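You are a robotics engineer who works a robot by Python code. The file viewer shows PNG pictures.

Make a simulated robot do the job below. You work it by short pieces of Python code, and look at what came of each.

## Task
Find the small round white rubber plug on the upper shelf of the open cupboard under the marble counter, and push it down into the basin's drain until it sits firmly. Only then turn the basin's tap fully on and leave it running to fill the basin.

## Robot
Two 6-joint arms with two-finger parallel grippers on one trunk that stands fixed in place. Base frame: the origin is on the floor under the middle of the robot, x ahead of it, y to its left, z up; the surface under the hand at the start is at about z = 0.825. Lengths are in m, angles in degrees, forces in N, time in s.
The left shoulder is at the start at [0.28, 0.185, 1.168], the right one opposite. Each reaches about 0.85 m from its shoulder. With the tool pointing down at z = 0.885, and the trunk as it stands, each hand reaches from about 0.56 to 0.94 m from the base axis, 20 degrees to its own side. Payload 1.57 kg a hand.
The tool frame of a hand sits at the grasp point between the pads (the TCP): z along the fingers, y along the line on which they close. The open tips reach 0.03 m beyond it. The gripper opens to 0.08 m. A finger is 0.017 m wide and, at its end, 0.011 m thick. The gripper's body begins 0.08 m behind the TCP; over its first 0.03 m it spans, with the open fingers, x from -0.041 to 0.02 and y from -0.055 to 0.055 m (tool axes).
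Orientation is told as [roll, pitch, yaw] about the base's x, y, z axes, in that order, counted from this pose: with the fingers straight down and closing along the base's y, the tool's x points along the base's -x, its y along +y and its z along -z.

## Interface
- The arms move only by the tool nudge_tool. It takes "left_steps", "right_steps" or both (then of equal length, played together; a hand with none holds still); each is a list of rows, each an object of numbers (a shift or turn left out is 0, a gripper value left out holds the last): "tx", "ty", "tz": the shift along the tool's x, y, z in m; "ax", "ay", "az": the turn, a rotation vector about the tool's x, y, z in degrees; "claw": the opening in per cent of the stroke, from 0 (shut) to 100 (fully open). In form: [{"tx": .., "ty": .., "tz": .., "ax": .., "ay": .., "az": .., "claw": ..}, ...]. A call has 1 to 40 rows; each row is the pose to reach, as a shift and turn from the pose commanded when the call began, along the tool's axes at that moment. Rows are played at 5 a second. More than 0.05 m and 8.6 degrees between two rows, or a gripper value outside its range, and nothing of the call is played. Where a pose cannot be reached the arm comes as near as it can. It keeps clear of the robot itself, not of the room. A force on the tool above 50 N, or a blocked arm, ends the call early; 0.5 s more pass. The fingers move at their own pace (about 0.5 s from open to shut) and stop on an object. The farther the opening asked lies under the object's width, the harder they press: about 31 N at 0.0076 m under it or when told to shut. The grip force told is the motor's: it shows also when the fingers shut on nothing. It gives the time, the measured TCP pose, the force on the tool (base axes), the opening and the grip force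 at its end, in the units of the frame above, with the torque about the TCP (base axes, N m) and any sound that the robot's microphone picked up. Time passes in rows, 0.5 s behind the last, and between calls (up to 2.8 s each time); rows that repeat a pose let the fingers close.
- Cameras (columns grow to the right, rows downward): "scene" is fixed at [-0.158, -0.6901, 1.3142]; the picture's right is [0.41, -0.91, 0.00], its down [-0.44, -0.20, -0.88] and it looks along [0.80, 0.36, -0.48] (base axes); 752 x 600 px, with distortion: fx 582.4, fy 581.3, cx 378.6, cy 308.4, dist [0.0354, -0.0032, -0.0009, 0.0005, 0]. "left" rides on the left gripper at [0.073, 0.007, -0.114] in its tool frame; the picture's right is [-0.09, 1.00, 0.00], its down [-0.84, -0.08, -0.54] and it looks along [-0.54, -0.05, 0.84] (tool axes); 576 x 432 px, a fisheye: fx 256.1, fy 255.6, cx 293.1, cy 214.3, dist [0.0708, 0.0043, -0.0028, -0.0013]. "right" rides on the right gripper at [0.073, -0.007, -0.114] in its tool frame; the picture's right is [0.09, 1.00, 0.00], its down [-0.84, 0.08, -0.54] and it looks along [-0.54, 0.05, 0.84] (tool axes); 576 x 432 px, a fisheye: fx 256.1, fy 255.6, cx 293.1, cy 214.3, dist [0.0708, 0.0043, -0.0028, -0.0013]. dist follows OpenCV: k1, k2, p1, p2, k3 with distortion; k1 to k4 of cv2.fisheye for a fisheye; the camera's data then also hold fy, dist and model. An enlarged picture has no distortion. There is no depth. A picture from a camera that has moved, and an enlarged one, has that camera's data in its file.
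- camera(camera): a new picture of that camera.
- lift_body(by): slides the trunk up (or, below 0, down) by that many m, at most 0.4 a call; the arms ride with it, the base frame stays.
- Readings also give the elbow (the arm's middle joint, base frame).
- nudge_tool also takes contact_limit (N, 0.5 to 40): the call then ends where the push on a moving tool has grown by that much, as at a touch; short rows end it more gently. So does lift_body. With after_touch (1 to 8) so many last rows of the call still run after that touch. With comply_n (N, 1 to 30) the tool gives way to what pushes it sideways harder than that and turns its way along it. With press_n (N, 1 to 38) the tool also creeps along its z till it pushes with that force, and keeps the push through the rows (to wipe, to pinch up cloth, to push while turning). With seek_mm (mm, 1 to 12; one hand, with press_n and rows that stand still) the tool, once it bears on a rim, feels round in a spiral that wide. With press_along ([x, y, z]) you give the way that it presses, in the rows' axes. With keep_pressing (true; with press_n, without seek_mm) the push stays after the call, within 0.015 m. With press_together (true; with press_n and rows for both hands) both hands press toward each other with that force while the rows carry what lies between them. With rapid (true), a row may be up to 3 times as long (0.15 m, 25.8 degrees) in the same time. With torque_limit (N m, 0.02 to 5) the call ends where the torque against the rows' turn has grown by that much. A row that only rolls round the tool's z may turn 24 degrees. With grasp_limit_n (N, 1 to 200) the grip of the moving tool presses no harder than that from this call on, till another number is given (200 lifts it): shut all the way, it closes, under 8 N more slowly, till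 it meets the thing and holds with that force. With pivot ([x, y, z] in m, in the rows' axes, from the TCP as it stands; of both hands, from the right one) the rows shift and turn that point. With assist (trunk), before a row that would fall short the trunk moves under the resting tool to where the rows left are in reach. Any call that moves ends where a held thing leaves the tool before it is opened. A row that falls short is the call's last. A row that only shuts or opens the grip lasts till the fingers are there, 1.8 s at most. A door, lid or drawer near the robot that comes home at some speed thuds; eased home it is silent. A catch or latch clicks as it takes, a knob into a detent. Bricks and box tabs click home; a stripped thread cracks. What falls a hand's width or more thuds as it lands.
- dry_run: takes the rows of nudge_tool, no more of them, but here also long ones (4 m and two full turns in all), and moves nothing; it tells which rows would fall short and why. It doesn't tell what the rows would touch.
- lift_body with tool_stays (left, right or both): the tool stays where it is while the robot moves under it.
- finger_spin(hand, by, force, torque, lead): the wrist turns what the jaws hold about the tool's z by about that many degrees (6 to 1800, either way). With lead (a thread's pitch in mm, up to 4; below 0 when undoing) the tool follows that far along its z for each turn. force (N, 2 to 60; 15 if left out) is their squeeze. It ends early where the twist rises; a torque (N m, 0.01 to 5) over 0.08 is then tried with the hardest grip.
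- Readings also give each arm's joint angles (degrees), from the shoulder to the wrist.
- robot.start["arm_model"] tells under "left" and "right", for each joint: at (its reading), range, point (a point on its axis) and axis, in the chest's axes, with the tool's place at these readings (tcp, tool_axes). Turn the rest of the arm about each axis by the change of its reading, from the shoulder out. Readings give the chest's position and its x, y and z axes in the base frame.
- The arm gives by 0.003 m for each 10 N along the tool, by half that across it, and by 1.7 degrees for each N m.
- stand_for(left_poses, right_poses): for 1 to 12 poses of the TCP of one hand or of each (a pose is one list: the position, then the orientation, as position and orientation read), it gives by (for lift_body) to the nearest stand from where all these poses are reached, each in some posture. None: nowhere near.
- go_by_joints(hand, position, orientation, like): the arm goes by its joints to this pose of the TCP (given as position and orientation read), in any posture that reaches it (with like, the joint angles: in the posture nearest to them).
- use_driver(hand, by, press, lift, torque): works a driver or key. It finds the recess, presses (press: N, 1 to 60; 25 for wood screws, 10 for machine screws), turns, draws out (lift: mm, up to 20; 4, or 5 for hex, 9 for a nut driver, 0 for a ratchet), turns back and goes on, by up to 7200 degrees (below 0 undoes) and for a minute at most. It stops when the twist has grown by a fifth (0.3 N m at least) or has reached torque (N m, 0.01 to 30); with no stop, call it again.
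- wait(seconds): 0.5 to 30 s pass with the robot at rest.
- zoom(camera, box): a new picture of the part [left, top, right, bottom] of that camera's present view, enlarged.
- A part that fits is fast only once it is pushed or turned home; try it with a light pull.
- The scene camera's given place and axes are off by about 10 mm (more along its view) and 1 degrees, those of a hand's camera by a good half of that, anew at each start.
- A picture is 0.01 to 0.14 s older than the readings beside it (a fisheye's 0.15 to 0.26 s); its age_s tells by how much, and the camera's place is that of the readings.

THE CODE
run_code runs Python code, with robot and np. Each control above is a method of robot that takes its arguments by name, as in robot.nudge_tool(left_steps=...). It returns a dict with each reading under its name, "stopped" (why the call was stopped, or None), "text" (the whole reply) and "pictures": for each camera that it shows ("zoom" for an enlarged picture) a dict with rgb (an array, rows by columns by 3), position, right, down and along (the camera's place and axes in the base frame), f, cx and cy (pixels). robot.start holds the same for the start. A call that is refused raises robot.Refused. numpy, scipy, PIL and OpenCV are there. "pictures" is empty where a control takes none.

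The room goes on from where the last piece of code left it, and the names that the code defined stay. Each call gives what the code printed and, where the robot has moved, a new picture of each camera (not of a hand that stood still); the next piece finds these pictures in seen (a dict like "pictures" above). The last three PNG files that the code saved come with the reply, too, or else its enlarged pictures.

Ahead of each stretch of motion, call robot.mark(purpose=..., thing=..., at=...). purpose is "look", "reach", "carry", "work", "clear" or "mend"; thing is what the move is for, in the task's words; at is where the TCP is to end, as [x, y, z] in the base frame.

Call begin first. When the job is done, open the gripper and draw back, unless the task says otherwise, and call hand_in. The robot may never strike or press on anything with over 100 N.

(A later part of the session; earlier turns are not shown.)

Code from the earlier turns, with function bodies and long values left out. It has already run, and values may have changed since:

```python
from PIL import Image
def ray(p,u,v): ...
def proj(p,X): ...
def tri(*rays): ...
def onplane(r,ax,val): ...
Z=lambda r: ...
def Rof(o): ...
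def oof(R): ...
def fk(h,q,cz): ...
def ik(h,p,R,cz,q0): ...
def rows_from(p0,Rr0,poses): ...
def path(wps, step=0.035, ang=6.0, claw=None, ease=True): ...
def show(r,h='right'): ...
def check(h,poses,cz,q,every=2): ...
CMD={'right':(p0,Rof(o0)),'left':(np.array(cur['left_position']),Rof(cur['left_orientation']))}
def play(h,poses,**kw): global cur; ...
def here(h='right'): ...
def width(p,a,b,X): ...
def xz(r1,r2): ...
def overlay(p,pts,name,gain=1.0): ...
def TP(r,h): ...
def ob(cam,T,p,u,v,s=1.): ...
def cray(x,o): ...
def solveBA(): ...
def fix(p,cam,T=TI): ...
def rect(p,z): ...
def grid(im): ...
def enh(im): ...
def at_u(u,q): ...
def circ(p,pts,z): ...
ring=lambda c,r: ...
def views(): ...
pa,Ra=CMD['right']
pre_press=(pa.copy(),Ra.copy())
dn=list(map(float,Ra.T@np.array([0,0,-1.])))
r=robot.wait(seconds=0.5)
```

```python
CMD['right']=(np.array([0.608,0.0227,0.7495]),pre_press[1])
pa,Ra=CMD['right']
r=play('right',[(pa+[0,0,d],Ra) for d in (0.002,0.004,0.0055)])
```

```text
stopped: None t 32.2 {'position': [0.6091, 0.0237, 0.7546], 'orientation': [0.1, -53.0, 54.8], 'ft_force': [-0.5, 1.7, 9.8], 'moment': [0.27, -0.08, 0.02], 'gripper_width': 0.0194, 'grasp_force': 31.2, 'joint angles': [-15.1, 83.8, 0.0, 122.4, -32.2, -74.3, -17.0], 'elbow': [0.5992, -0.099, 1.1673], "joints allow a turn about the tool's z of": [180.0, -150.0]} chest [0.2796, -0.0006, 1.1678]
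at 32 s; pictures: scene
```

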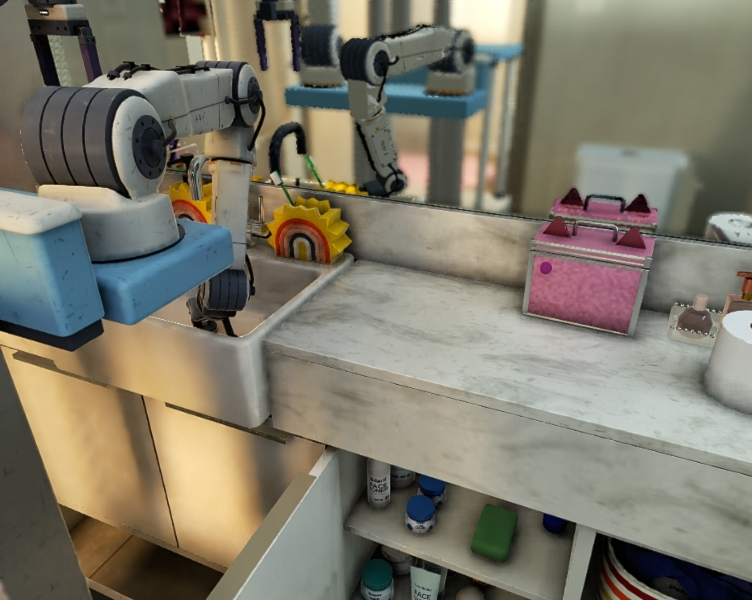

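```python
pa,Ra=CMD['right']
r=play('right',[(pa+[0,0,d],Ra) for d in (0.002,0.0038,0.0052,0.0052,0.0052)])
v5=views()
```

```text
stopped: None t 33.2 {'position': [0.6077, 0.0237, 0.7566], 'orientation': [0.4, -52.1, 54.6], 'ft_force': [1.1, 0.5, -0.5], 'mean force': [0.11, -0.1, -0.05], 'moment': [0.01, 0.01, 0.0], 'gripper_width': 0.0194, 'grasp_force': 31.2, 'joint angles': [-15.5, 83.0, 0.0, 123.1, -31.7, -73.4, -16.6], 'elbow': [0.5996, -0.0975, 1.1735], "joints allow a turn about the tool's z of": [180.0, -150.0]} chest [0.2798, -0.0002, 1.1675]
disc top by arm [0.6155 0.036  0.7277]
at 33 s; pictures: scene, o1.png, o2.png
```

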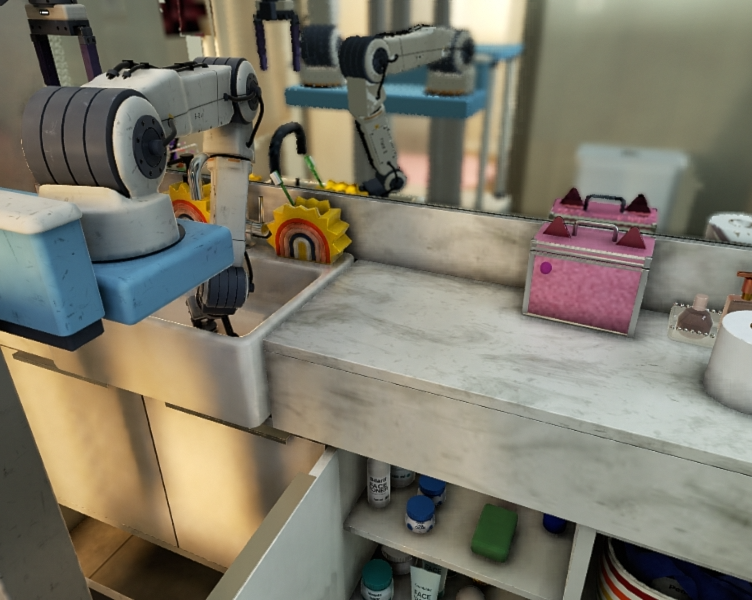

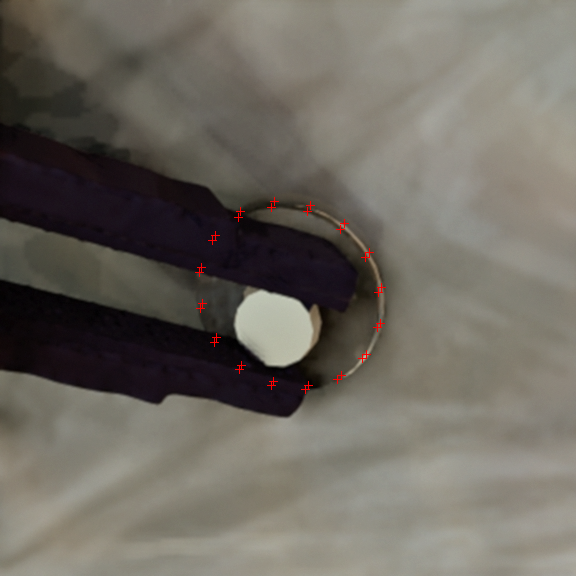

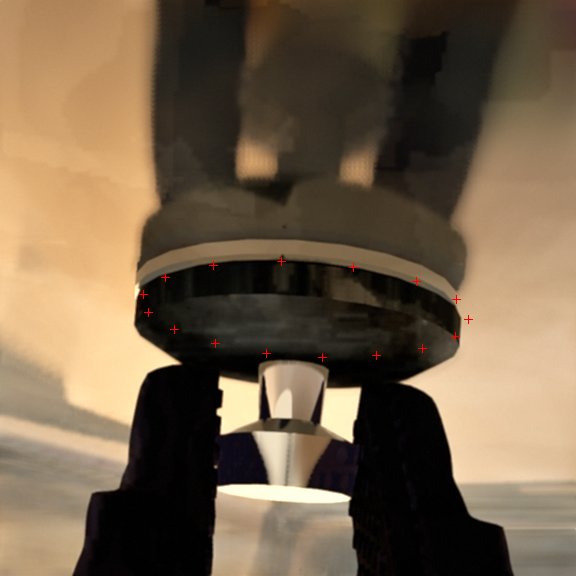

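```python
pa,Ra=CMD['right']
r=play('right',[(pa+[0,0,d],Ra) for d in (0.0005,0.001,0.0015,0.002,0.002,0.002)],contact_limit=2.5)
v6=views()
```

```text
stopped: None t 34.6 {'position': [0.6069, 0.0247, 0.7599], 'orientation': [0.4, -52.2, 54.6], 'ft_force': [-0.2, 0.4, -1.3], 'mean force': [-0.02, 0.17, -0.67], 'moment': [0.0, -0.01, 0.0], 'gripper_width': 0.0194, 'grasp_force': 30.8, 'joint angles': [-15.6, 82.6, 0.0, 123.3, -31.6, -73.5, -16.6], 'elbow': [0.5982, -0.0953, 1.1754], "joints allow a turn about the tool's z of": [180.0, -150.0]} chest [0.2798, -0.0002, 1.1675]
disc top by arm [0.6147 0.037  0.731 ]
at 35 s; pictures: scene, o1.png, o2.png
```

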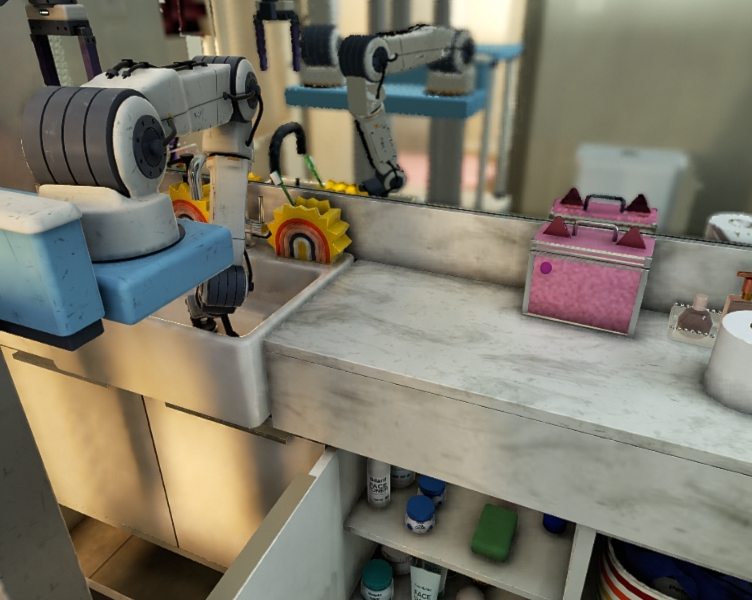

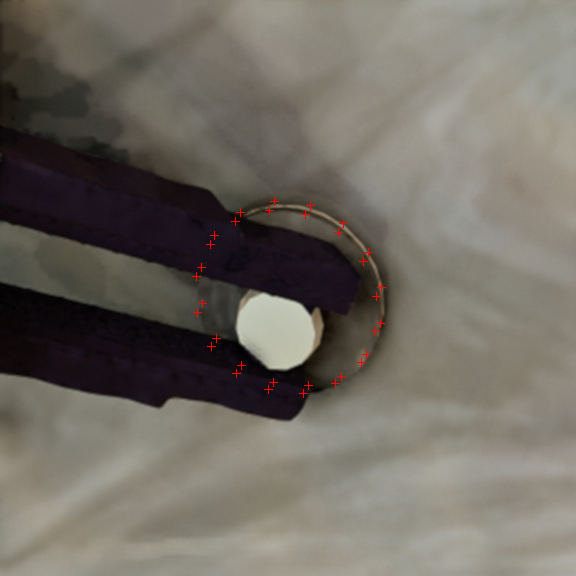

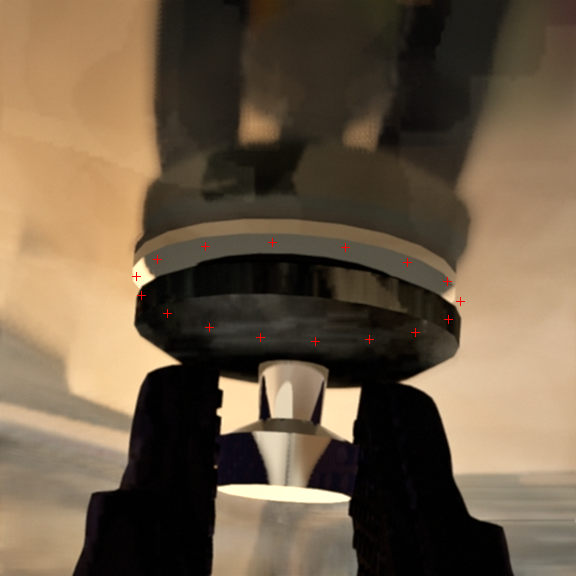

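```python
robot.mark(purpose='work',thing='white rubber plug',at=[0.608,0.0235,0.754])
pa,Ra=CMD['right']
r=play('right',[(pa+[0,0,d],Ra) for d in (0.005,0.013,0.02,0.022)])
k1=robot.zoom(camera='right',box=[240,70,360,200])
k2=robot.zoom(camera='scene',box=[180,300,232,340])
Image.fromarray((255*(Z(k1)['rgb']/255.)**.5).astype(np.uint8)).save('o1.png')
Image.fromarray((255*(Z(k2)['rgb']/255.)**.6).astype(np.uint8)).save('o2.png')
```

```text
stopped: None t 35.8 {'position': [0.6083, 0.0231, 0.781], 'orientation': [0.4, -52.2, 54.6], 'ft_force': [-0.8, 1.0, -0.6], 'moment': [-0.01, -0.02, 0.01], 'gripper_width': 0.0194, 'grasp_force': 31.4, 'joint angles': [-15.4, 78.7, 0.0, 126.9, -31.8, -73.1, -16.5], 'elbow': [0.598, -0.0983, 1.2002], "joints allow a turn about the tool's z of": [180.0, -150.0]} chest [0.2798, -0.0002, 1.1675]
at 36 s; pictures: scene, right, o1.png, o2.png
```

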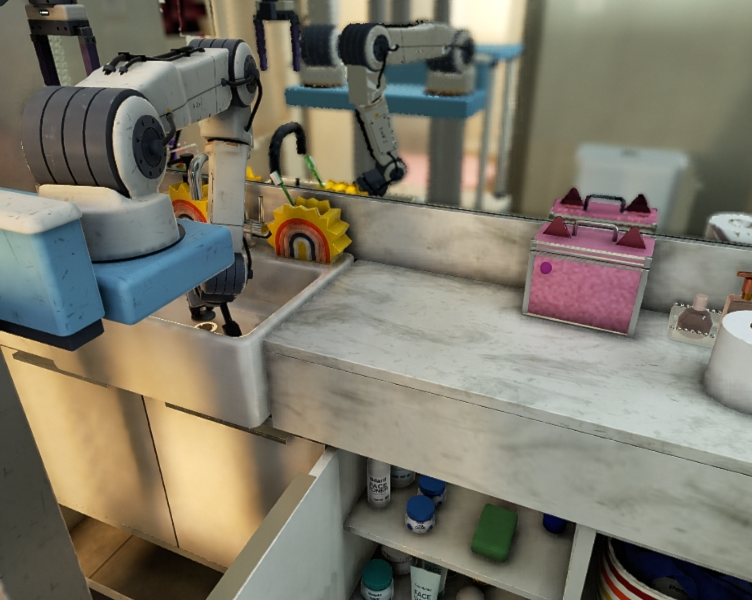

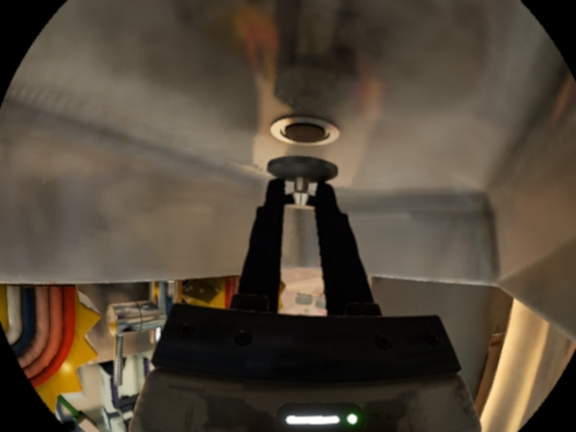

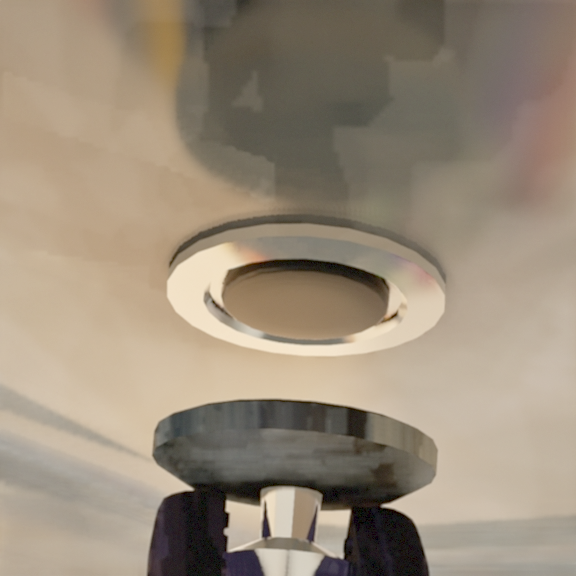

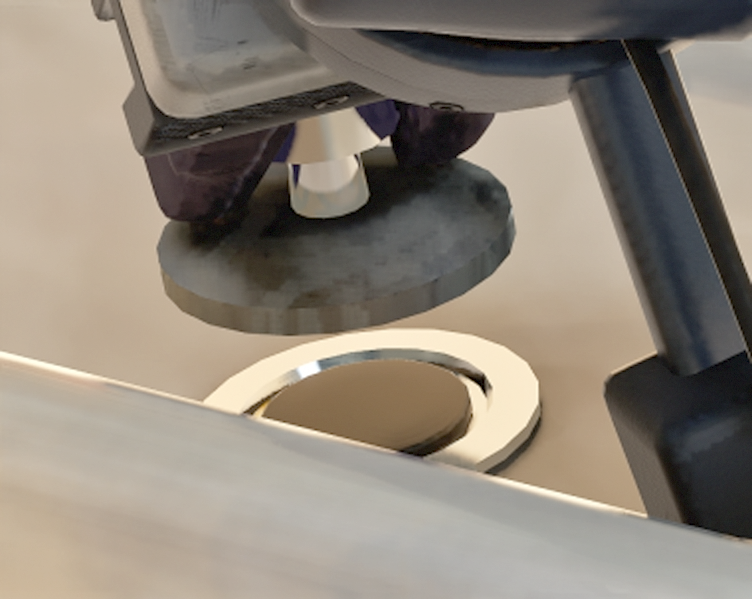

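```python
pa,Ra=CMD['right']
r=play('right',[(pa+[0,0.0003,-d],Ra) for d in (0.006,0.014,0.02,0.023,0.024)])
v7=views()
```

```text
stopped: None t 37.1 {'position': [0.6082, 0.0217, 0.758], 'orientation': [0.4, -52.2, 54.6], 'ft_force': [0.3, 0.1, -1.3], 'moment': [-0.02, -0.01, 0.0], 'gripper_width': 0.0194, 'grasp_force': 30.9, 'joint angles': [-15.2, 82.9, 0.0, 122.9, -32.0, -73.3, -16.7], 'elbow': [0.5998, -0.0974, 1.1732], "joints allow a turn about the tool's z of": [180.0, -150.0]} chest [0.2798, -0.0002, 1.1675]
disc top by arm [0.616  0.034  0.7291]
at 37 s; pictures: scene, right, o1.png, o2.png
```

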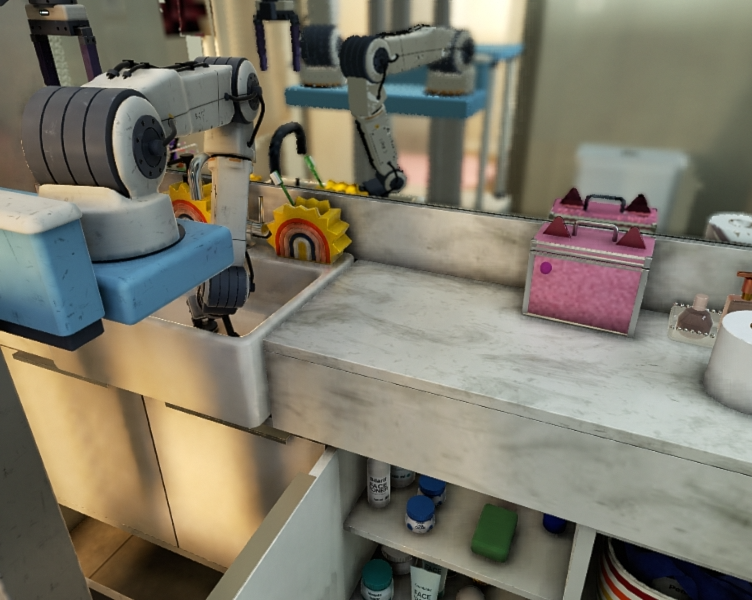

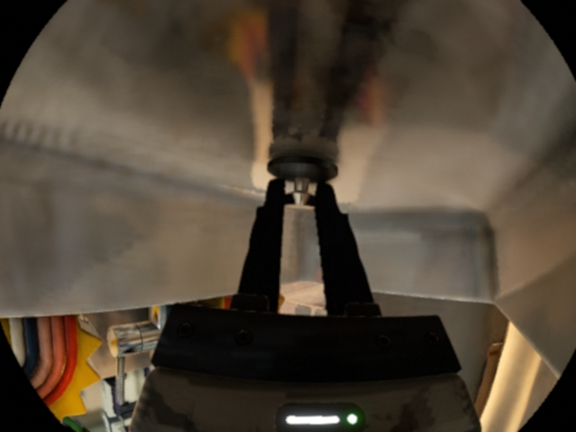

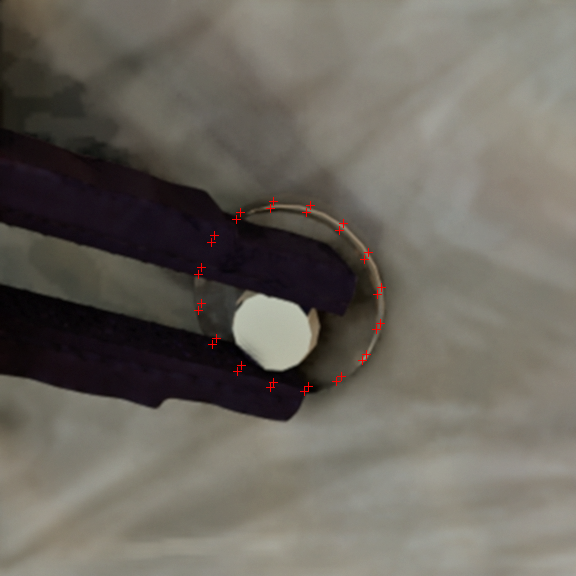

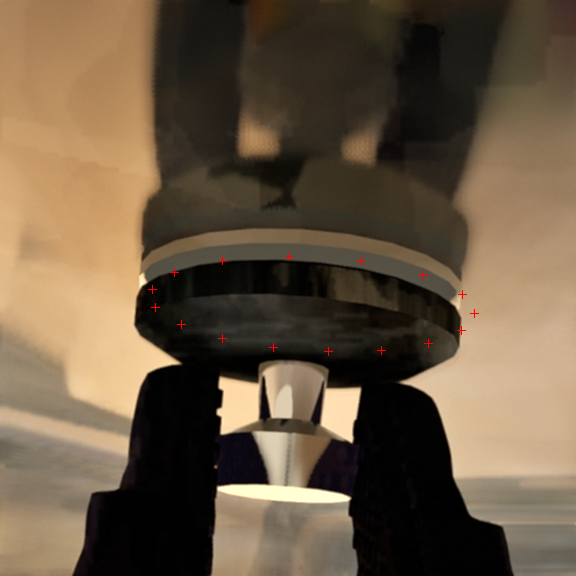

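```python
pa,Ra=CMD['right'];pre_press=(pa.copy(),Ra.copy())
dn=list(map(float,Ra.T@np.array([0,0,-1.])))
r=play('right',[(pa+[-0.0003,0.0003,0],Ra)]*12,press_n=36,press_along=dn);print(r['text'][-300:]);print([k for k in r])
v8=views()
```

```text
stopped: None t 39.6 {'position': [0.6081, 0.0223, 0.7562], 'orientation': [-0.1, -54.0, 54.9], 'ft_force': [-2.7, -2.3, 34.2], 'mean force': [-3.08, -2.63, 32.33], 'moment': [0.34, -0.25, 0.02], 'gripper_width': 0.0194, 'grasp_force': 30.7, 'joint angles': [-14.6, 84.6, 0.0, 121.9, -32.7, -75.4, -17.3], 'elbow': [0.599, -0.1028, 1.1615], "joints allow a turn about the tool's z of": [180.0, -150.0]} chest [0.2789, -0.0002, 1.1677]
.0, 121.9, -32.7, -75.4, -17.3]
right_elbow: [0.599, -0.1028, 1.1615]
right joints allow a turn about the tool's z of: [180.0, -150.0]
trunk travel left (down, up): [-0.763, 0.227]
chest position: [0.2789, -0.0002, 1.1677]
chest axes: [[1.0, 0.0, 0.0009], [0.0, 1.0, 0.0001], [-0.0009, -0.0001, 1.0]]
['stopped', 'text', 't', 'left_position', 'left_orientation', 'left_ft_force', 'left_mean force', 'left_moment', 'left_gripper_width', 'left_grasp_force', 'left_joint angles', 'left_elbow', 'right_position', 'right_orientation', 'right_ft_force', 'right_mean force', 'right_moment', 'right_gripper_width', 'right_grasp_force', 'right_joint angles', 'right_elbow', "right joints allow a turn about the tool's z of", 'trunk travel left (down, up)', 'chest position', 'chest axes', 'pictures']
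disc top by arm [0.6166 0.0353 0.7277]
at 40 s; pictures: scene, o1.png, o2.png
```

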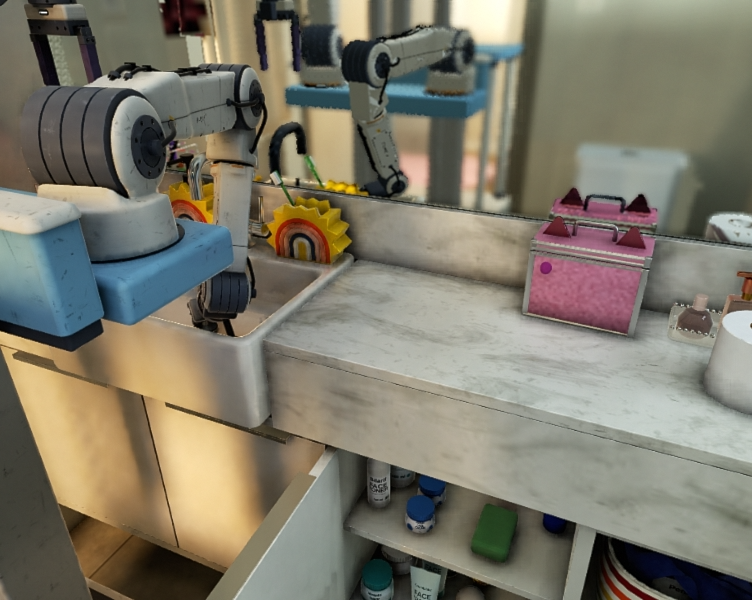

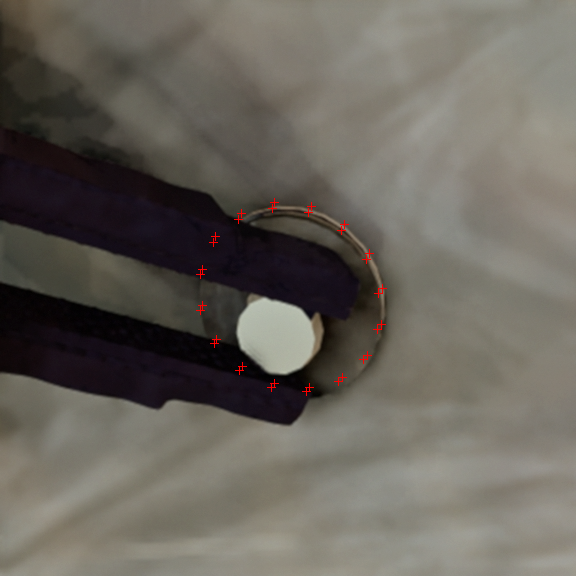

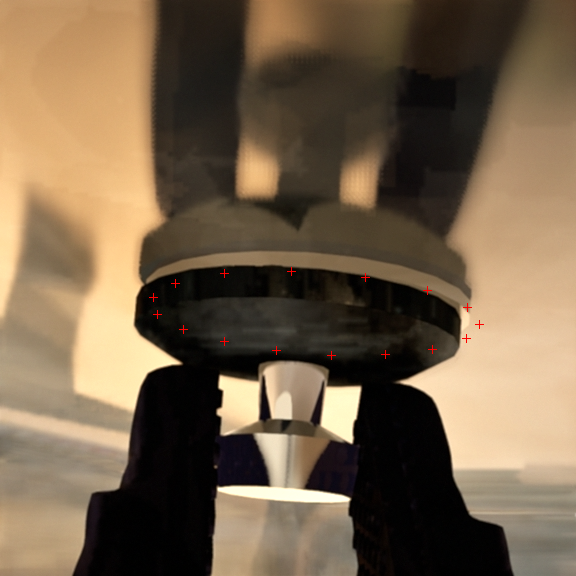

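```python
CMD['right']=(np.array([0.608,0.0222,0.743]),pre_press[1])
pa,Ra=CMD['right']
r=play('right',[(pa+[0,0,d],Ra) for d in (0.003,0.006,0.009,0.0115,0.0115,0.0115)])
```

```text
stopped: None t 40.9 {'position': [0.6092, 0.0224, 0.7573], 'orientation': [0.1, -52.6, 54.8], 'ft_force': [0.5, -0.9, 3.9], 'mean force': [0.14, -0.99, 4.72], 'moment': [0.08, -0.09, -0.04], 'gripper_width': 0.0194, 'grasp_force': 31.0, 'joint angles': [-15.3, 83.4, 0.0, 122.6, -31.7, -73.8, -16.8], 'elbow': [0.597, -0.0957, 1.1715], "joints allow a turn about the tool's z of": [180.0, -150.0]} chest [0.2797, 0.0002, 1.1679]
at 41 s; pictures: scene
```

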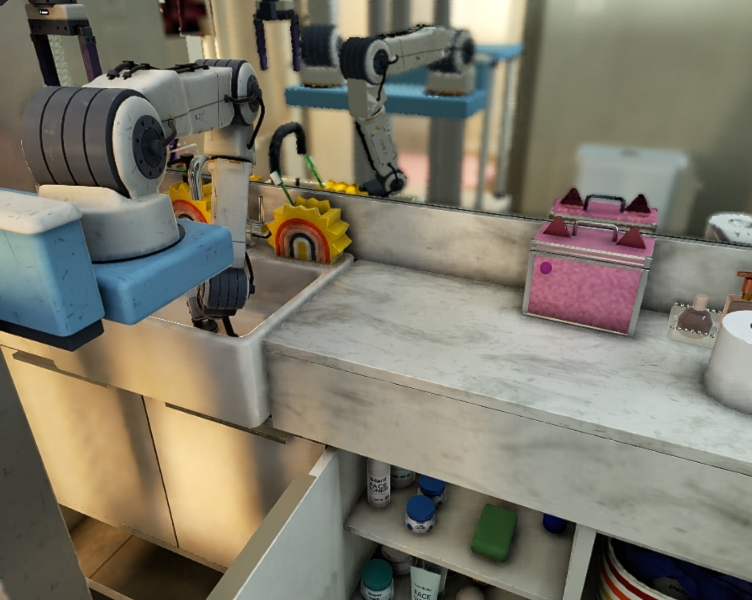

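```python
pa,Ra=CMD['right']
r=play('right',[(pa+[0,0,d],Ra) for d in (0.001,0.0018,0.0023,0.0027,0.0027,0.0027,0.0027)])
v9=views()
```

```text
stopped: None t 42.4 {'position': [0.607, 0.0239, 0.7559], 'orientation': [0.4, -52.0, 54.6], 'ft_force': [-0.7, 0.1, -0.5], 'mean force': [0.16, -0.25, 0.52], 'moment': [-0.03, 0.03, -0.01], 'gripper_width': 0.0194, 'grasp_force': 30.9, 'joint angles': [-15.5, 83.1, 0.0, 122.9, -31.7, -73.4, -16.7], 'elbow': [0.5987, -0.0968, 1.1724], "joints allow a turn about the tool's z of": [180.0, -150.0]} chest [0.2798, 0.0002, 1.168]
disc top by arm [0.6147 0.0361 0.7269]
at 42 s; pictures: scene, o1.png, o2.png
```

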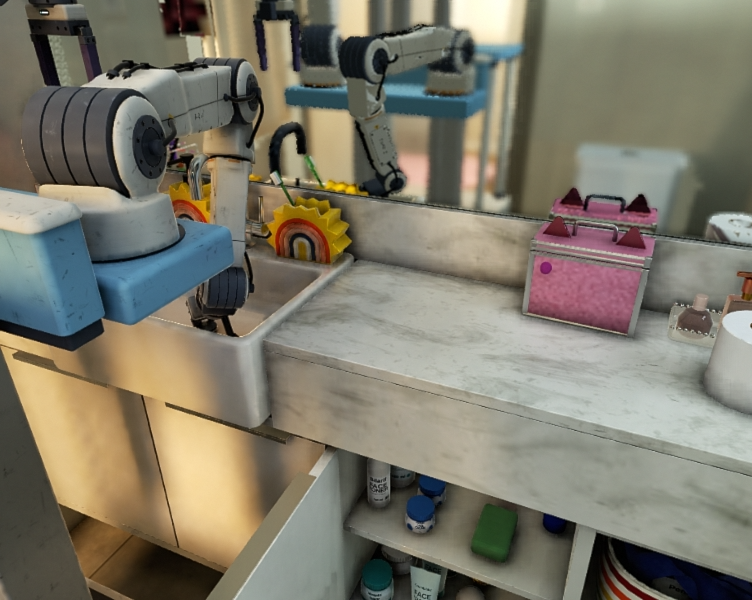

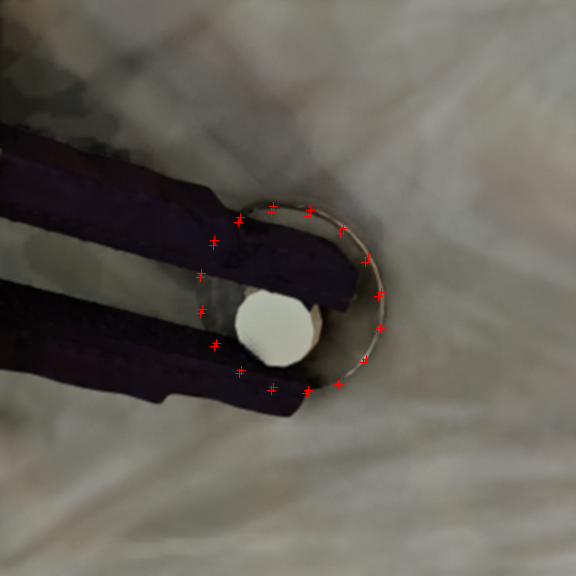

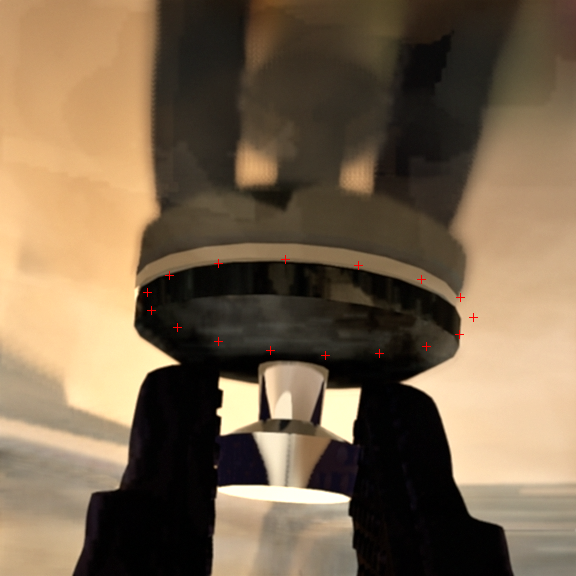

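```python
r=robot.wait(seconds=1.0);cur=r;show(r)
pa,Ra=CMD['right']
r=play('right',[(pa+[0,0,d],Ra) for d in (0.0003,0.0006)])
r=robot.wait(seconds=1.0);cur=r;show(r)
v10=views()
```

```text
stopped: None t 43.4 {'position': [0.6071, 0.0238, 0.7559], 'orientation': [0.4, -52.0, 54.6], 'ft_force': [-0.3, 0.5, -0.2], 'mean force': [-0.36, -0.11, -0.07], 'moment': [0.0, -0.02, -0.01], 'gripper_width': 0.0194, 'grasp_force': 31.2, 'joint angles': [-15.4, 83.2, 0.0, 122.9, -31.7, -73.5, -16.7], 'elbow': [0.5987, -0.0968, 1.1724]} chest [0.2798, 0.0002, 1.168]
stopped: None t 44.1 {'position': [0.6081, 0.0233, 0.7566], 'orientation': [0.4, -52.0, 54.6], 'ft_force': [0.3, -0.3, -0.6], 'moment': [0.02, -0.02, 0.03], 'gripper_width': 0.0194, 'grasp_force': 31.1, 'joint angles': [-15.2, 83.0, 0.0, 123.0, -31.9, -73.4, -16.7], 'elbow': [0.6017, -0.0965, 1.1732], "joints allow a turn about the tool's z of": [180.0, -150.0]} chest [0.2798, 0.0002, 1.168]
stopped: None t 45.1 {'position': [0.6083, 0.0232, 0.7568], 'orientation': [0.4, -52.0, 54.6], 'ft_force': [0.9, -0.2, 0.0], 'mean force': [0.07, 0.08, -0.39], 'moment': [0.02, 0.01, -0.02], 'gripper_width': 0.0194, 'grasp_force': 31.2, 'joint angles': [-15.2, 83.0, 0.0, 123.0, -31.9, -73.4, -16.8], 'elbow': [0.6017, -0.0965, 1.1732]} chest [0.2798, 0.0002, 1.168]
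disc top by arm [0.616  0.0354 0.7278]
at 45 s; pictures: scene, o1.png, o2.png
```

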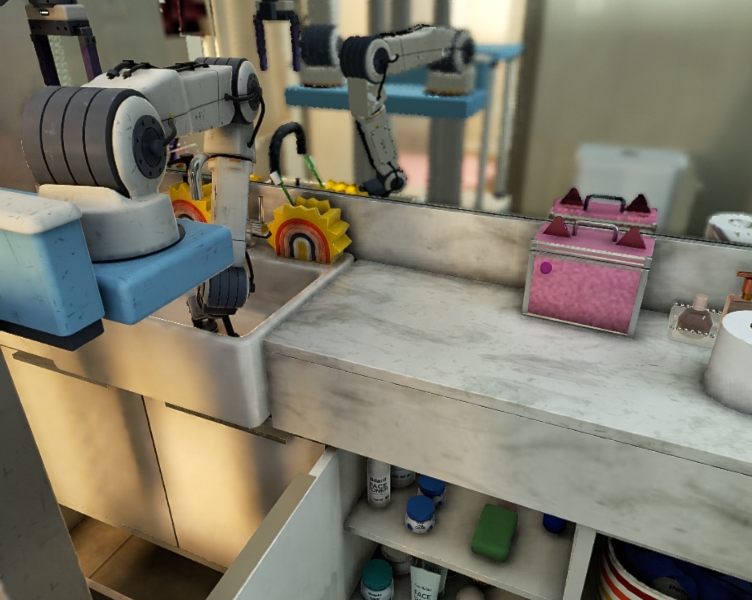

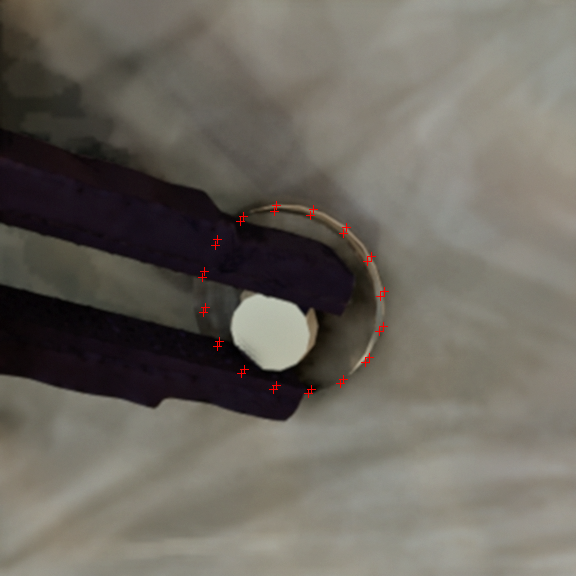

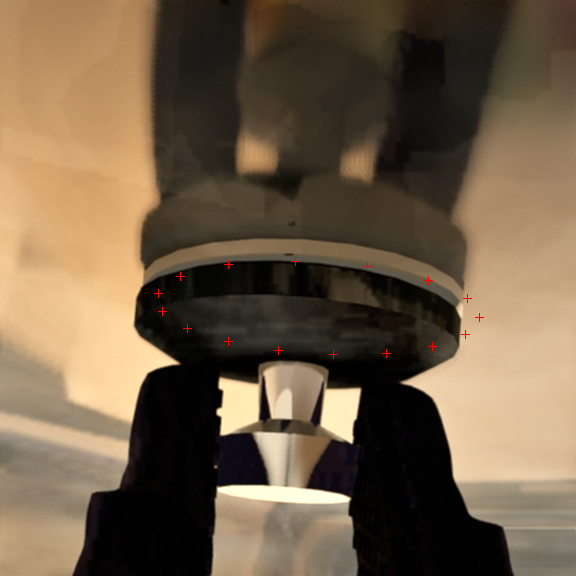

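```python
robot.mark(purpose='mend',thing='white rubber plug',at=[0.608,0.0238,0.756])
pa,Ra=CMD['right']
r=play('right',[(pa+[-0.0002,0.001*u,d],Ra) for u,d in zip(np.linspace(.1,1,10),(0.006,0.018,0.03,0.036,0.036,0.028,0.016,0.007,0.002,0.0))])
v11=views()
```

```text
stopped: None t 47.4 {'position': [0.6085, 0.0238, 0.7574], 'orientation': [0.4, -52.0, 54.6], 'ft_force': [0.3, -0.6, -0.3], 'moment': [-0.02, 0.0, -0.02], 'gripper_width': 0.0194, 'grasp_force': 31.1, 'joint angles': [-15.6, 83.0, 0.0, 123.0, -31.6, -73.5, -16.6], 'elbow': [0.5998, -0.0972, 1.172], "joints allow a turn about the tool's z of": [180.0, -150.0]} chest [0.2798, 0.0002, 1.168]
disc top by arm [0.6162 0.036  0.7284]
at 47 s; pictures: scene, o1.png, o2.png
```

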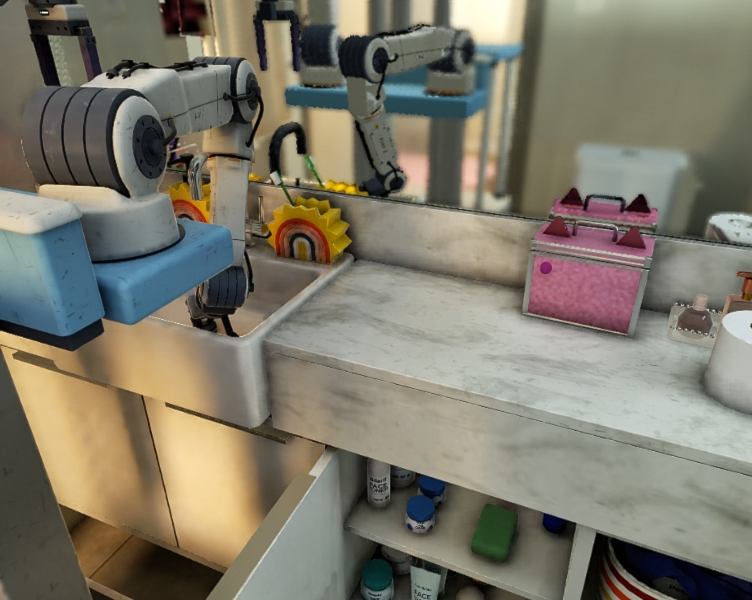

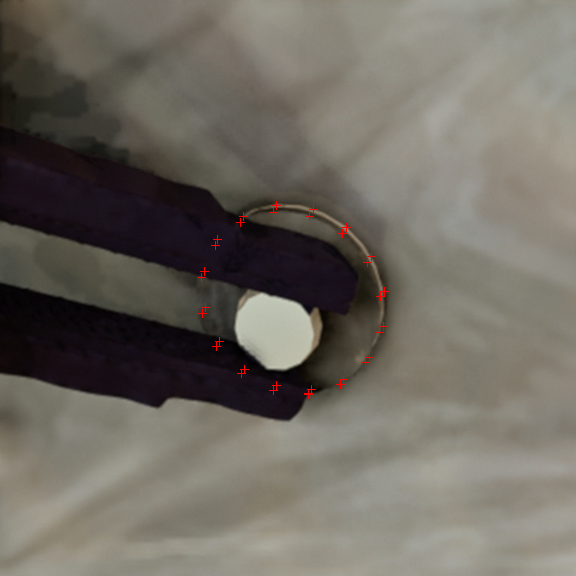

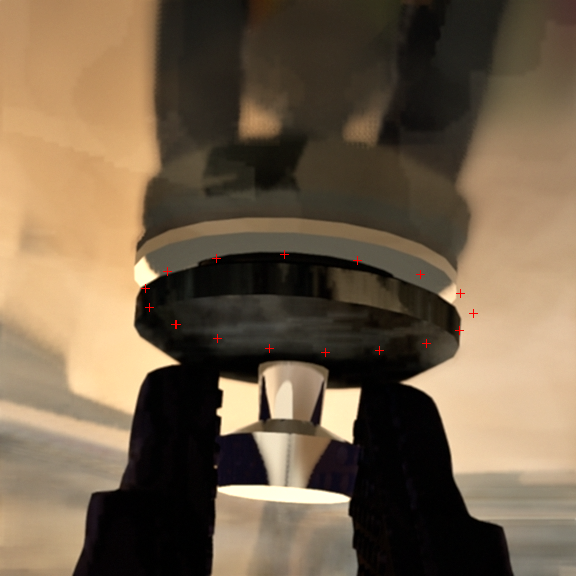

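```python
pa,Ra=CMD['right']
r=play('right',[(pa+[0.0003,-0.0003,-d],Ra) for d in (0.001,0.002,0.003,0.0037,0.0044)],contact_limit=2)
v12=views()
```

```text
stopped: stopped in row 4 (right hand): the force on the tool changed by as much as was asked; the commanded pose now lies on the row's line, as far along as the tool got t 48.6 {'position': [0.6073, 0.0233, 0.7546], 'orientation': [0.4, -52.1, 54.6], 'ft_force': [0.7, 0.2, 0.9], 'moment': [0.03, -0.04, -0.02], 'gripper_width': 0.0194, 'grasp_force': 31.2, 'joint angles': [-15.5, 83.2, 0.0, 122.8, -31.7, -73.5, -16.6], 'elbow': [0.5999, -0.0969, 1.1735], "joints allow a turn about the tool's z of": [180.0, -150.0]} chest [0.2798, 0.0002, 1.168]
disc top by arm [0.6151 0.0356 0.7257]
at 49 s; pictures: scene, o1.png, o2.png
```

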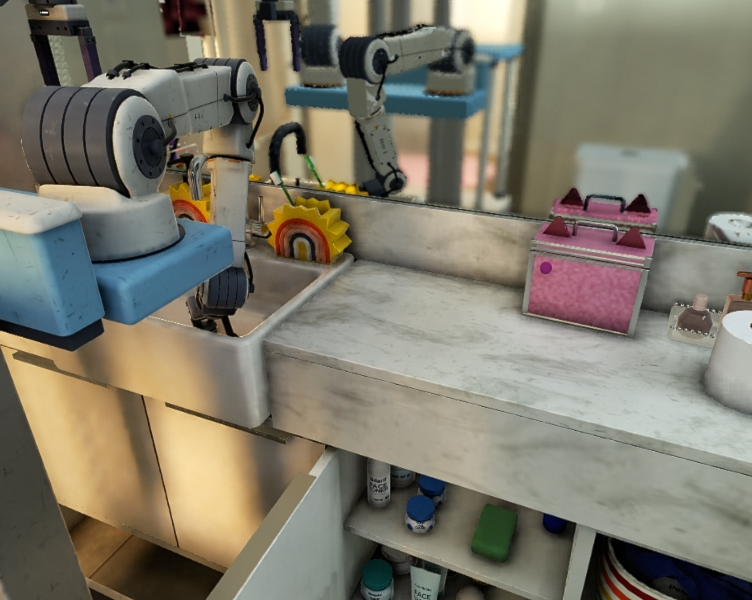

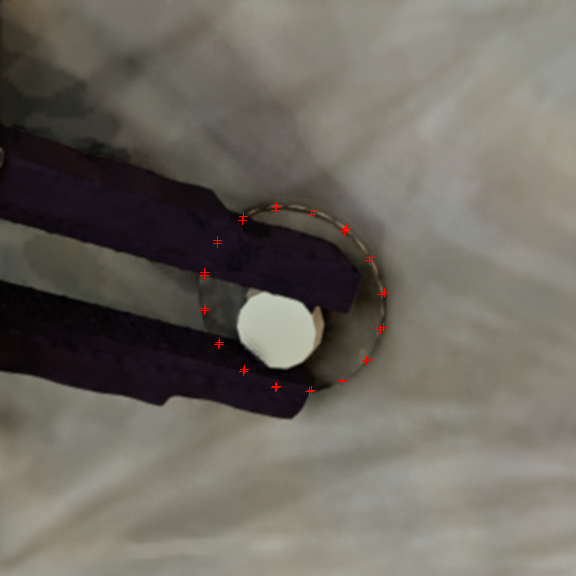

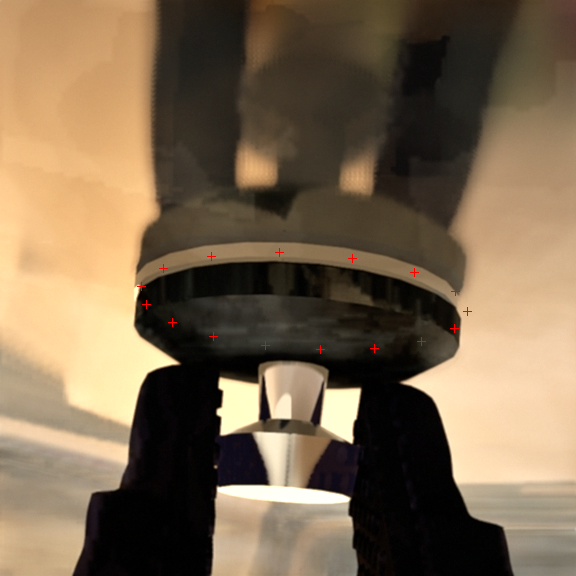

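```python
robot.mark(purpose='work',thing='white rubber plug',at=[0.605,0.020,0.772])
pa,Ra=CMD['right'];GRIP=(pa.copy(),Ra.copy())
fw=np.array([np.cos(np.radians(55)),np.sin(np.radians(55)),0])
up=np.array([0,0,1.])
ps=[(pa,Ra,40),(pa+up*.007-fw*.001,Ra,40),(pa+up*.017-fw*.003,Ra,40),(pa+up*.024-fw*.004,Ra,40),(pa+up*.025-fw*.004,Ra,35),(pa+up*.025-fw*.004,Ra,0)]
r=play('right',ps)
v13=views()
```

```text
stopped: None t 50.7 {'position': [0.6068, 0.0202, 0.7812], 'orientation': [0.5, -52.0, 54.6], 'ft_force': [0.5, -0.3, 0.2], 'moment': [0.0, 0.0, -0.03], 'gripper_width': 0.0, 'grasp_force': 22.8, 'joint angles': [-15.0, 79.0, 0.0, 127.2, -32.0, -73.5, -16.9], 'elbow': [0.5987, -0.0988, 1.1947], "joints allow a turn about the tool's z of": [190.0, -150.0]} chest [0.2798, 0.0002, 1.168]
disc top by arm [0.6145 0.0325 0.7522]
at 51 s; pictures: scene, right, o1.png, o2.png
```

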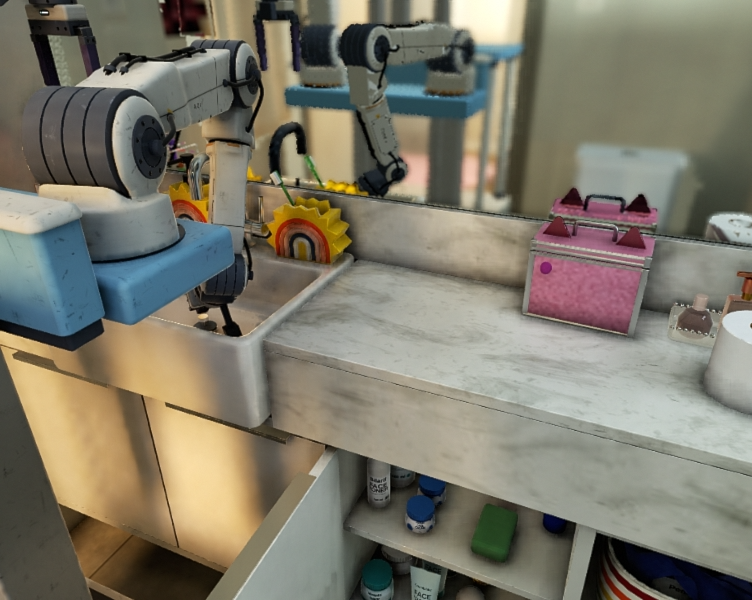

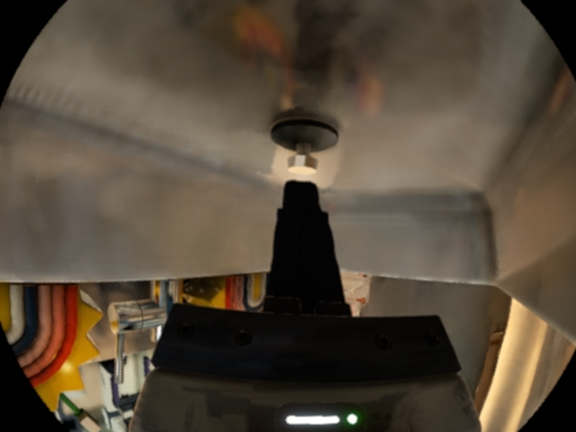

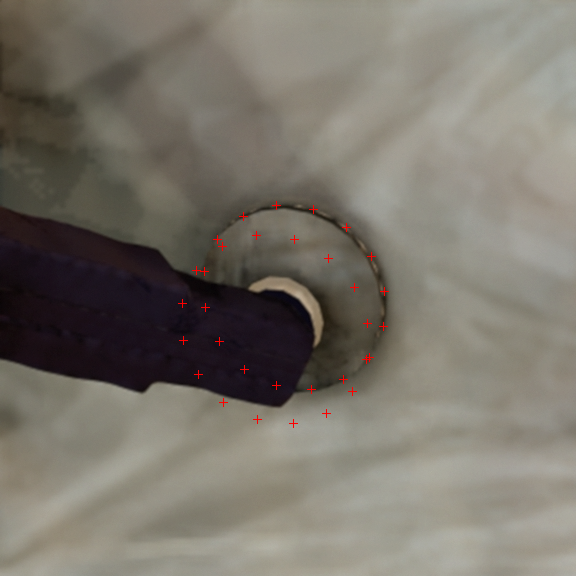

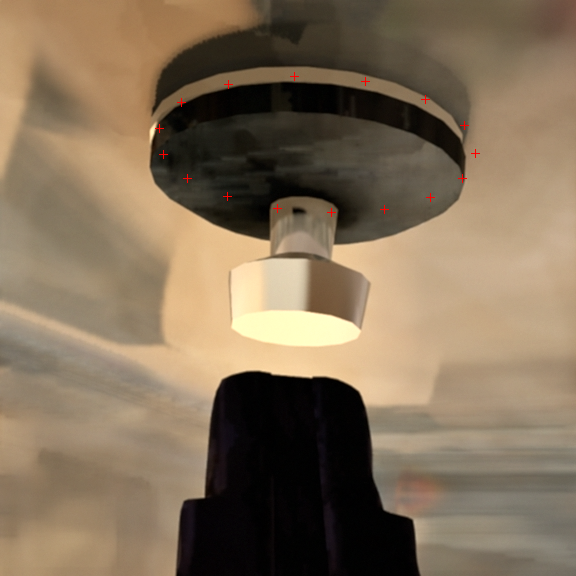

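```python
pa,Ra=CMD['right'];HOV=(pa.copy(),Ra.copy())
r=play('right',[(pa+[-0.0005,0.0004,-d],Ra) for d in (0.003,0.006,0.008,0.0095,0.011)],contact_limit=3)
pa,Ra=CMD['right'];TOUCH=(pa.copy(),Ra.copy())
dn=list(map(float,Ra.T@np.array([0,0,-1.])))
r=play('right',[(pa,Ra)]*10,press_n=35,press_along=dn);print(r['text'][-200:])
v14=views()
```

```text
stopped: stopped in row 5 (right hand): the force on the tool changed by as much as was asked; the commanded pose now lies on the row's line, as far along as the tool got t 52.3 {'position': [0.6063, 0.0204, 0.7742], 'orientation': [0.4, -52.2, 54.6], 'ft_force': [0.5, 1.2, 0.5], 'moment': [0.02, 0.0, -0.03], 'gripper_width': 0.0, 'grasp_force': 22.6, 'joint angles': [-15.0, 80.2, 0.0, 126.2, -32.1, -73.7, -17.0], 'elbow': [0.5988, -0.1023, 1.1891], "joints allow a turn about the tool's z of": [190.0, -150.0]} chest [0.2798, 0.0002, 1.168]
stopped: None t 54.5 {'position': [0.6078, 0.0208, 0.7723], 'orientation': [-0.2, -54.5, 55.0], 'ft_force': [0.7, -0.2, 34.7], 'mean force': [-0.65, 0.15, 28.47], 'moment': [0.51, -0.41, 0.0], 'gripper_width': 0.0, 'grasp_force': 22.8, 'joint angles': [-14.1, 82.0, 0.0, 124.9, -33.2, -76.3, -17.8], 'elbow': [0.5971, -0.1042, 1.1793], "joints allow a turn about the tool's z of": [190.0, -150.0]} chest [0.2796, 0.0008, 1.1674]
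ut the tool's z of: [190.0, -150.0]
trunk travel left (down, up): [-0.763, 0.227]
chest position: [0.2796, 0.0008, 1.1674]
chest axes: [[1.0, 0.0, 0.0009], [0.0, 1.0, 0.0001], [-0.0009, -0.0001, 1.0]]
disc top by arm [0.6164 0.034  0.744 ]
at 55 s; pictures: scene, right, o1.png, o2.png
```

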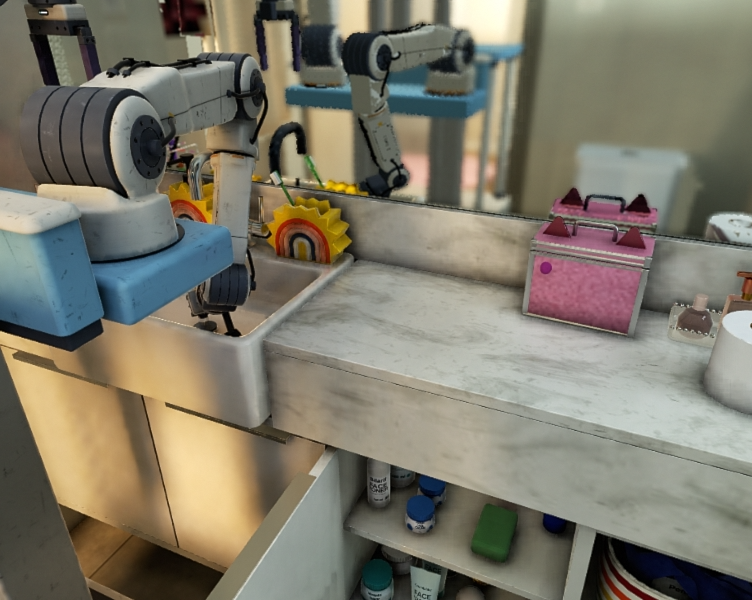

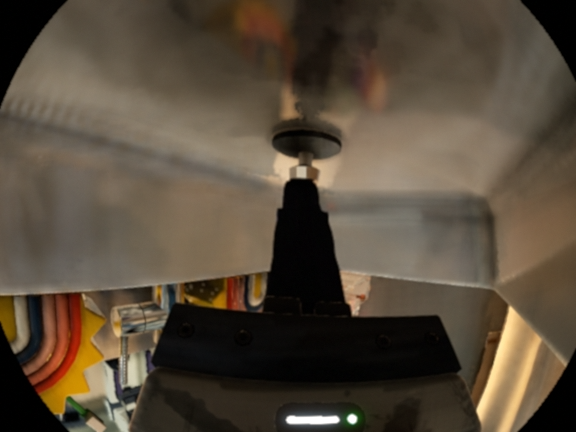

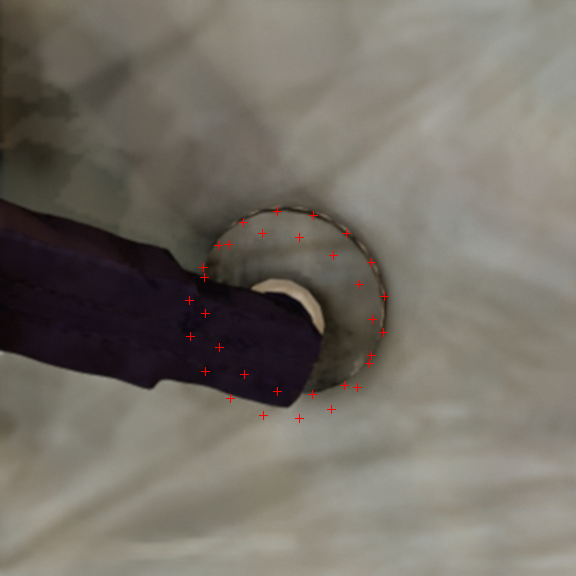

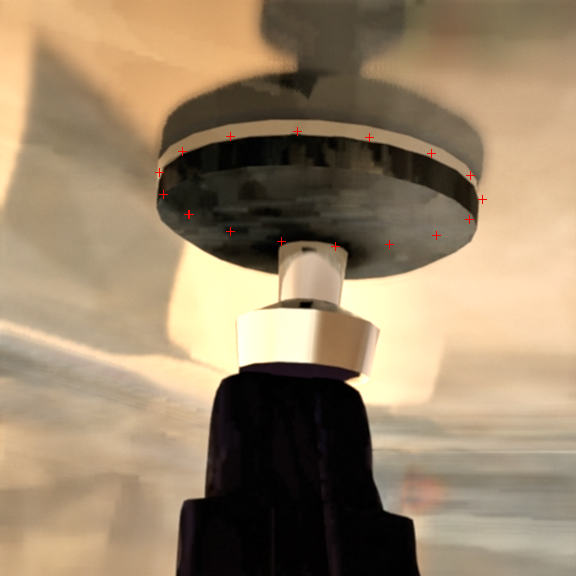

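```python
CMD['right']=(TOUCH[0]-up*.0155,TOUCH[1]);pa,Ra=CMD['right']
r=play('right',[(pa+up*d,Ra,c) for d,c in ((.005,0),(.011,0),(.017,0),(.022,0),(.023,40))])
v15=views()
```

```text
stopped: None t 56.0 {'position': [0.6051, 0.0218, 0.7836], 'orientation': [0.4, -52.0, 54.7], 'ft_force': [0.2, -0.5, -0.1], 'moment': [0.03, 0.02, -0.01], 'gripper_width': 0.0318, 'grasp_force': 0.0, 'joint angles': [-15.1, 78.6, 0.0, 128.0, -31.9, -73.8, -17.1], 'elbow': [0.5971, -0.0981, 1.1995], "joints allow a turn about the tool's z of": [190.0, -150.0]} chest [0.2799, 0.0003, 1.1665]
disc top by arm [0.6128 0.0341 0.7546]
at 56 s; pictures: scene, right, o1.png, o2.png
```

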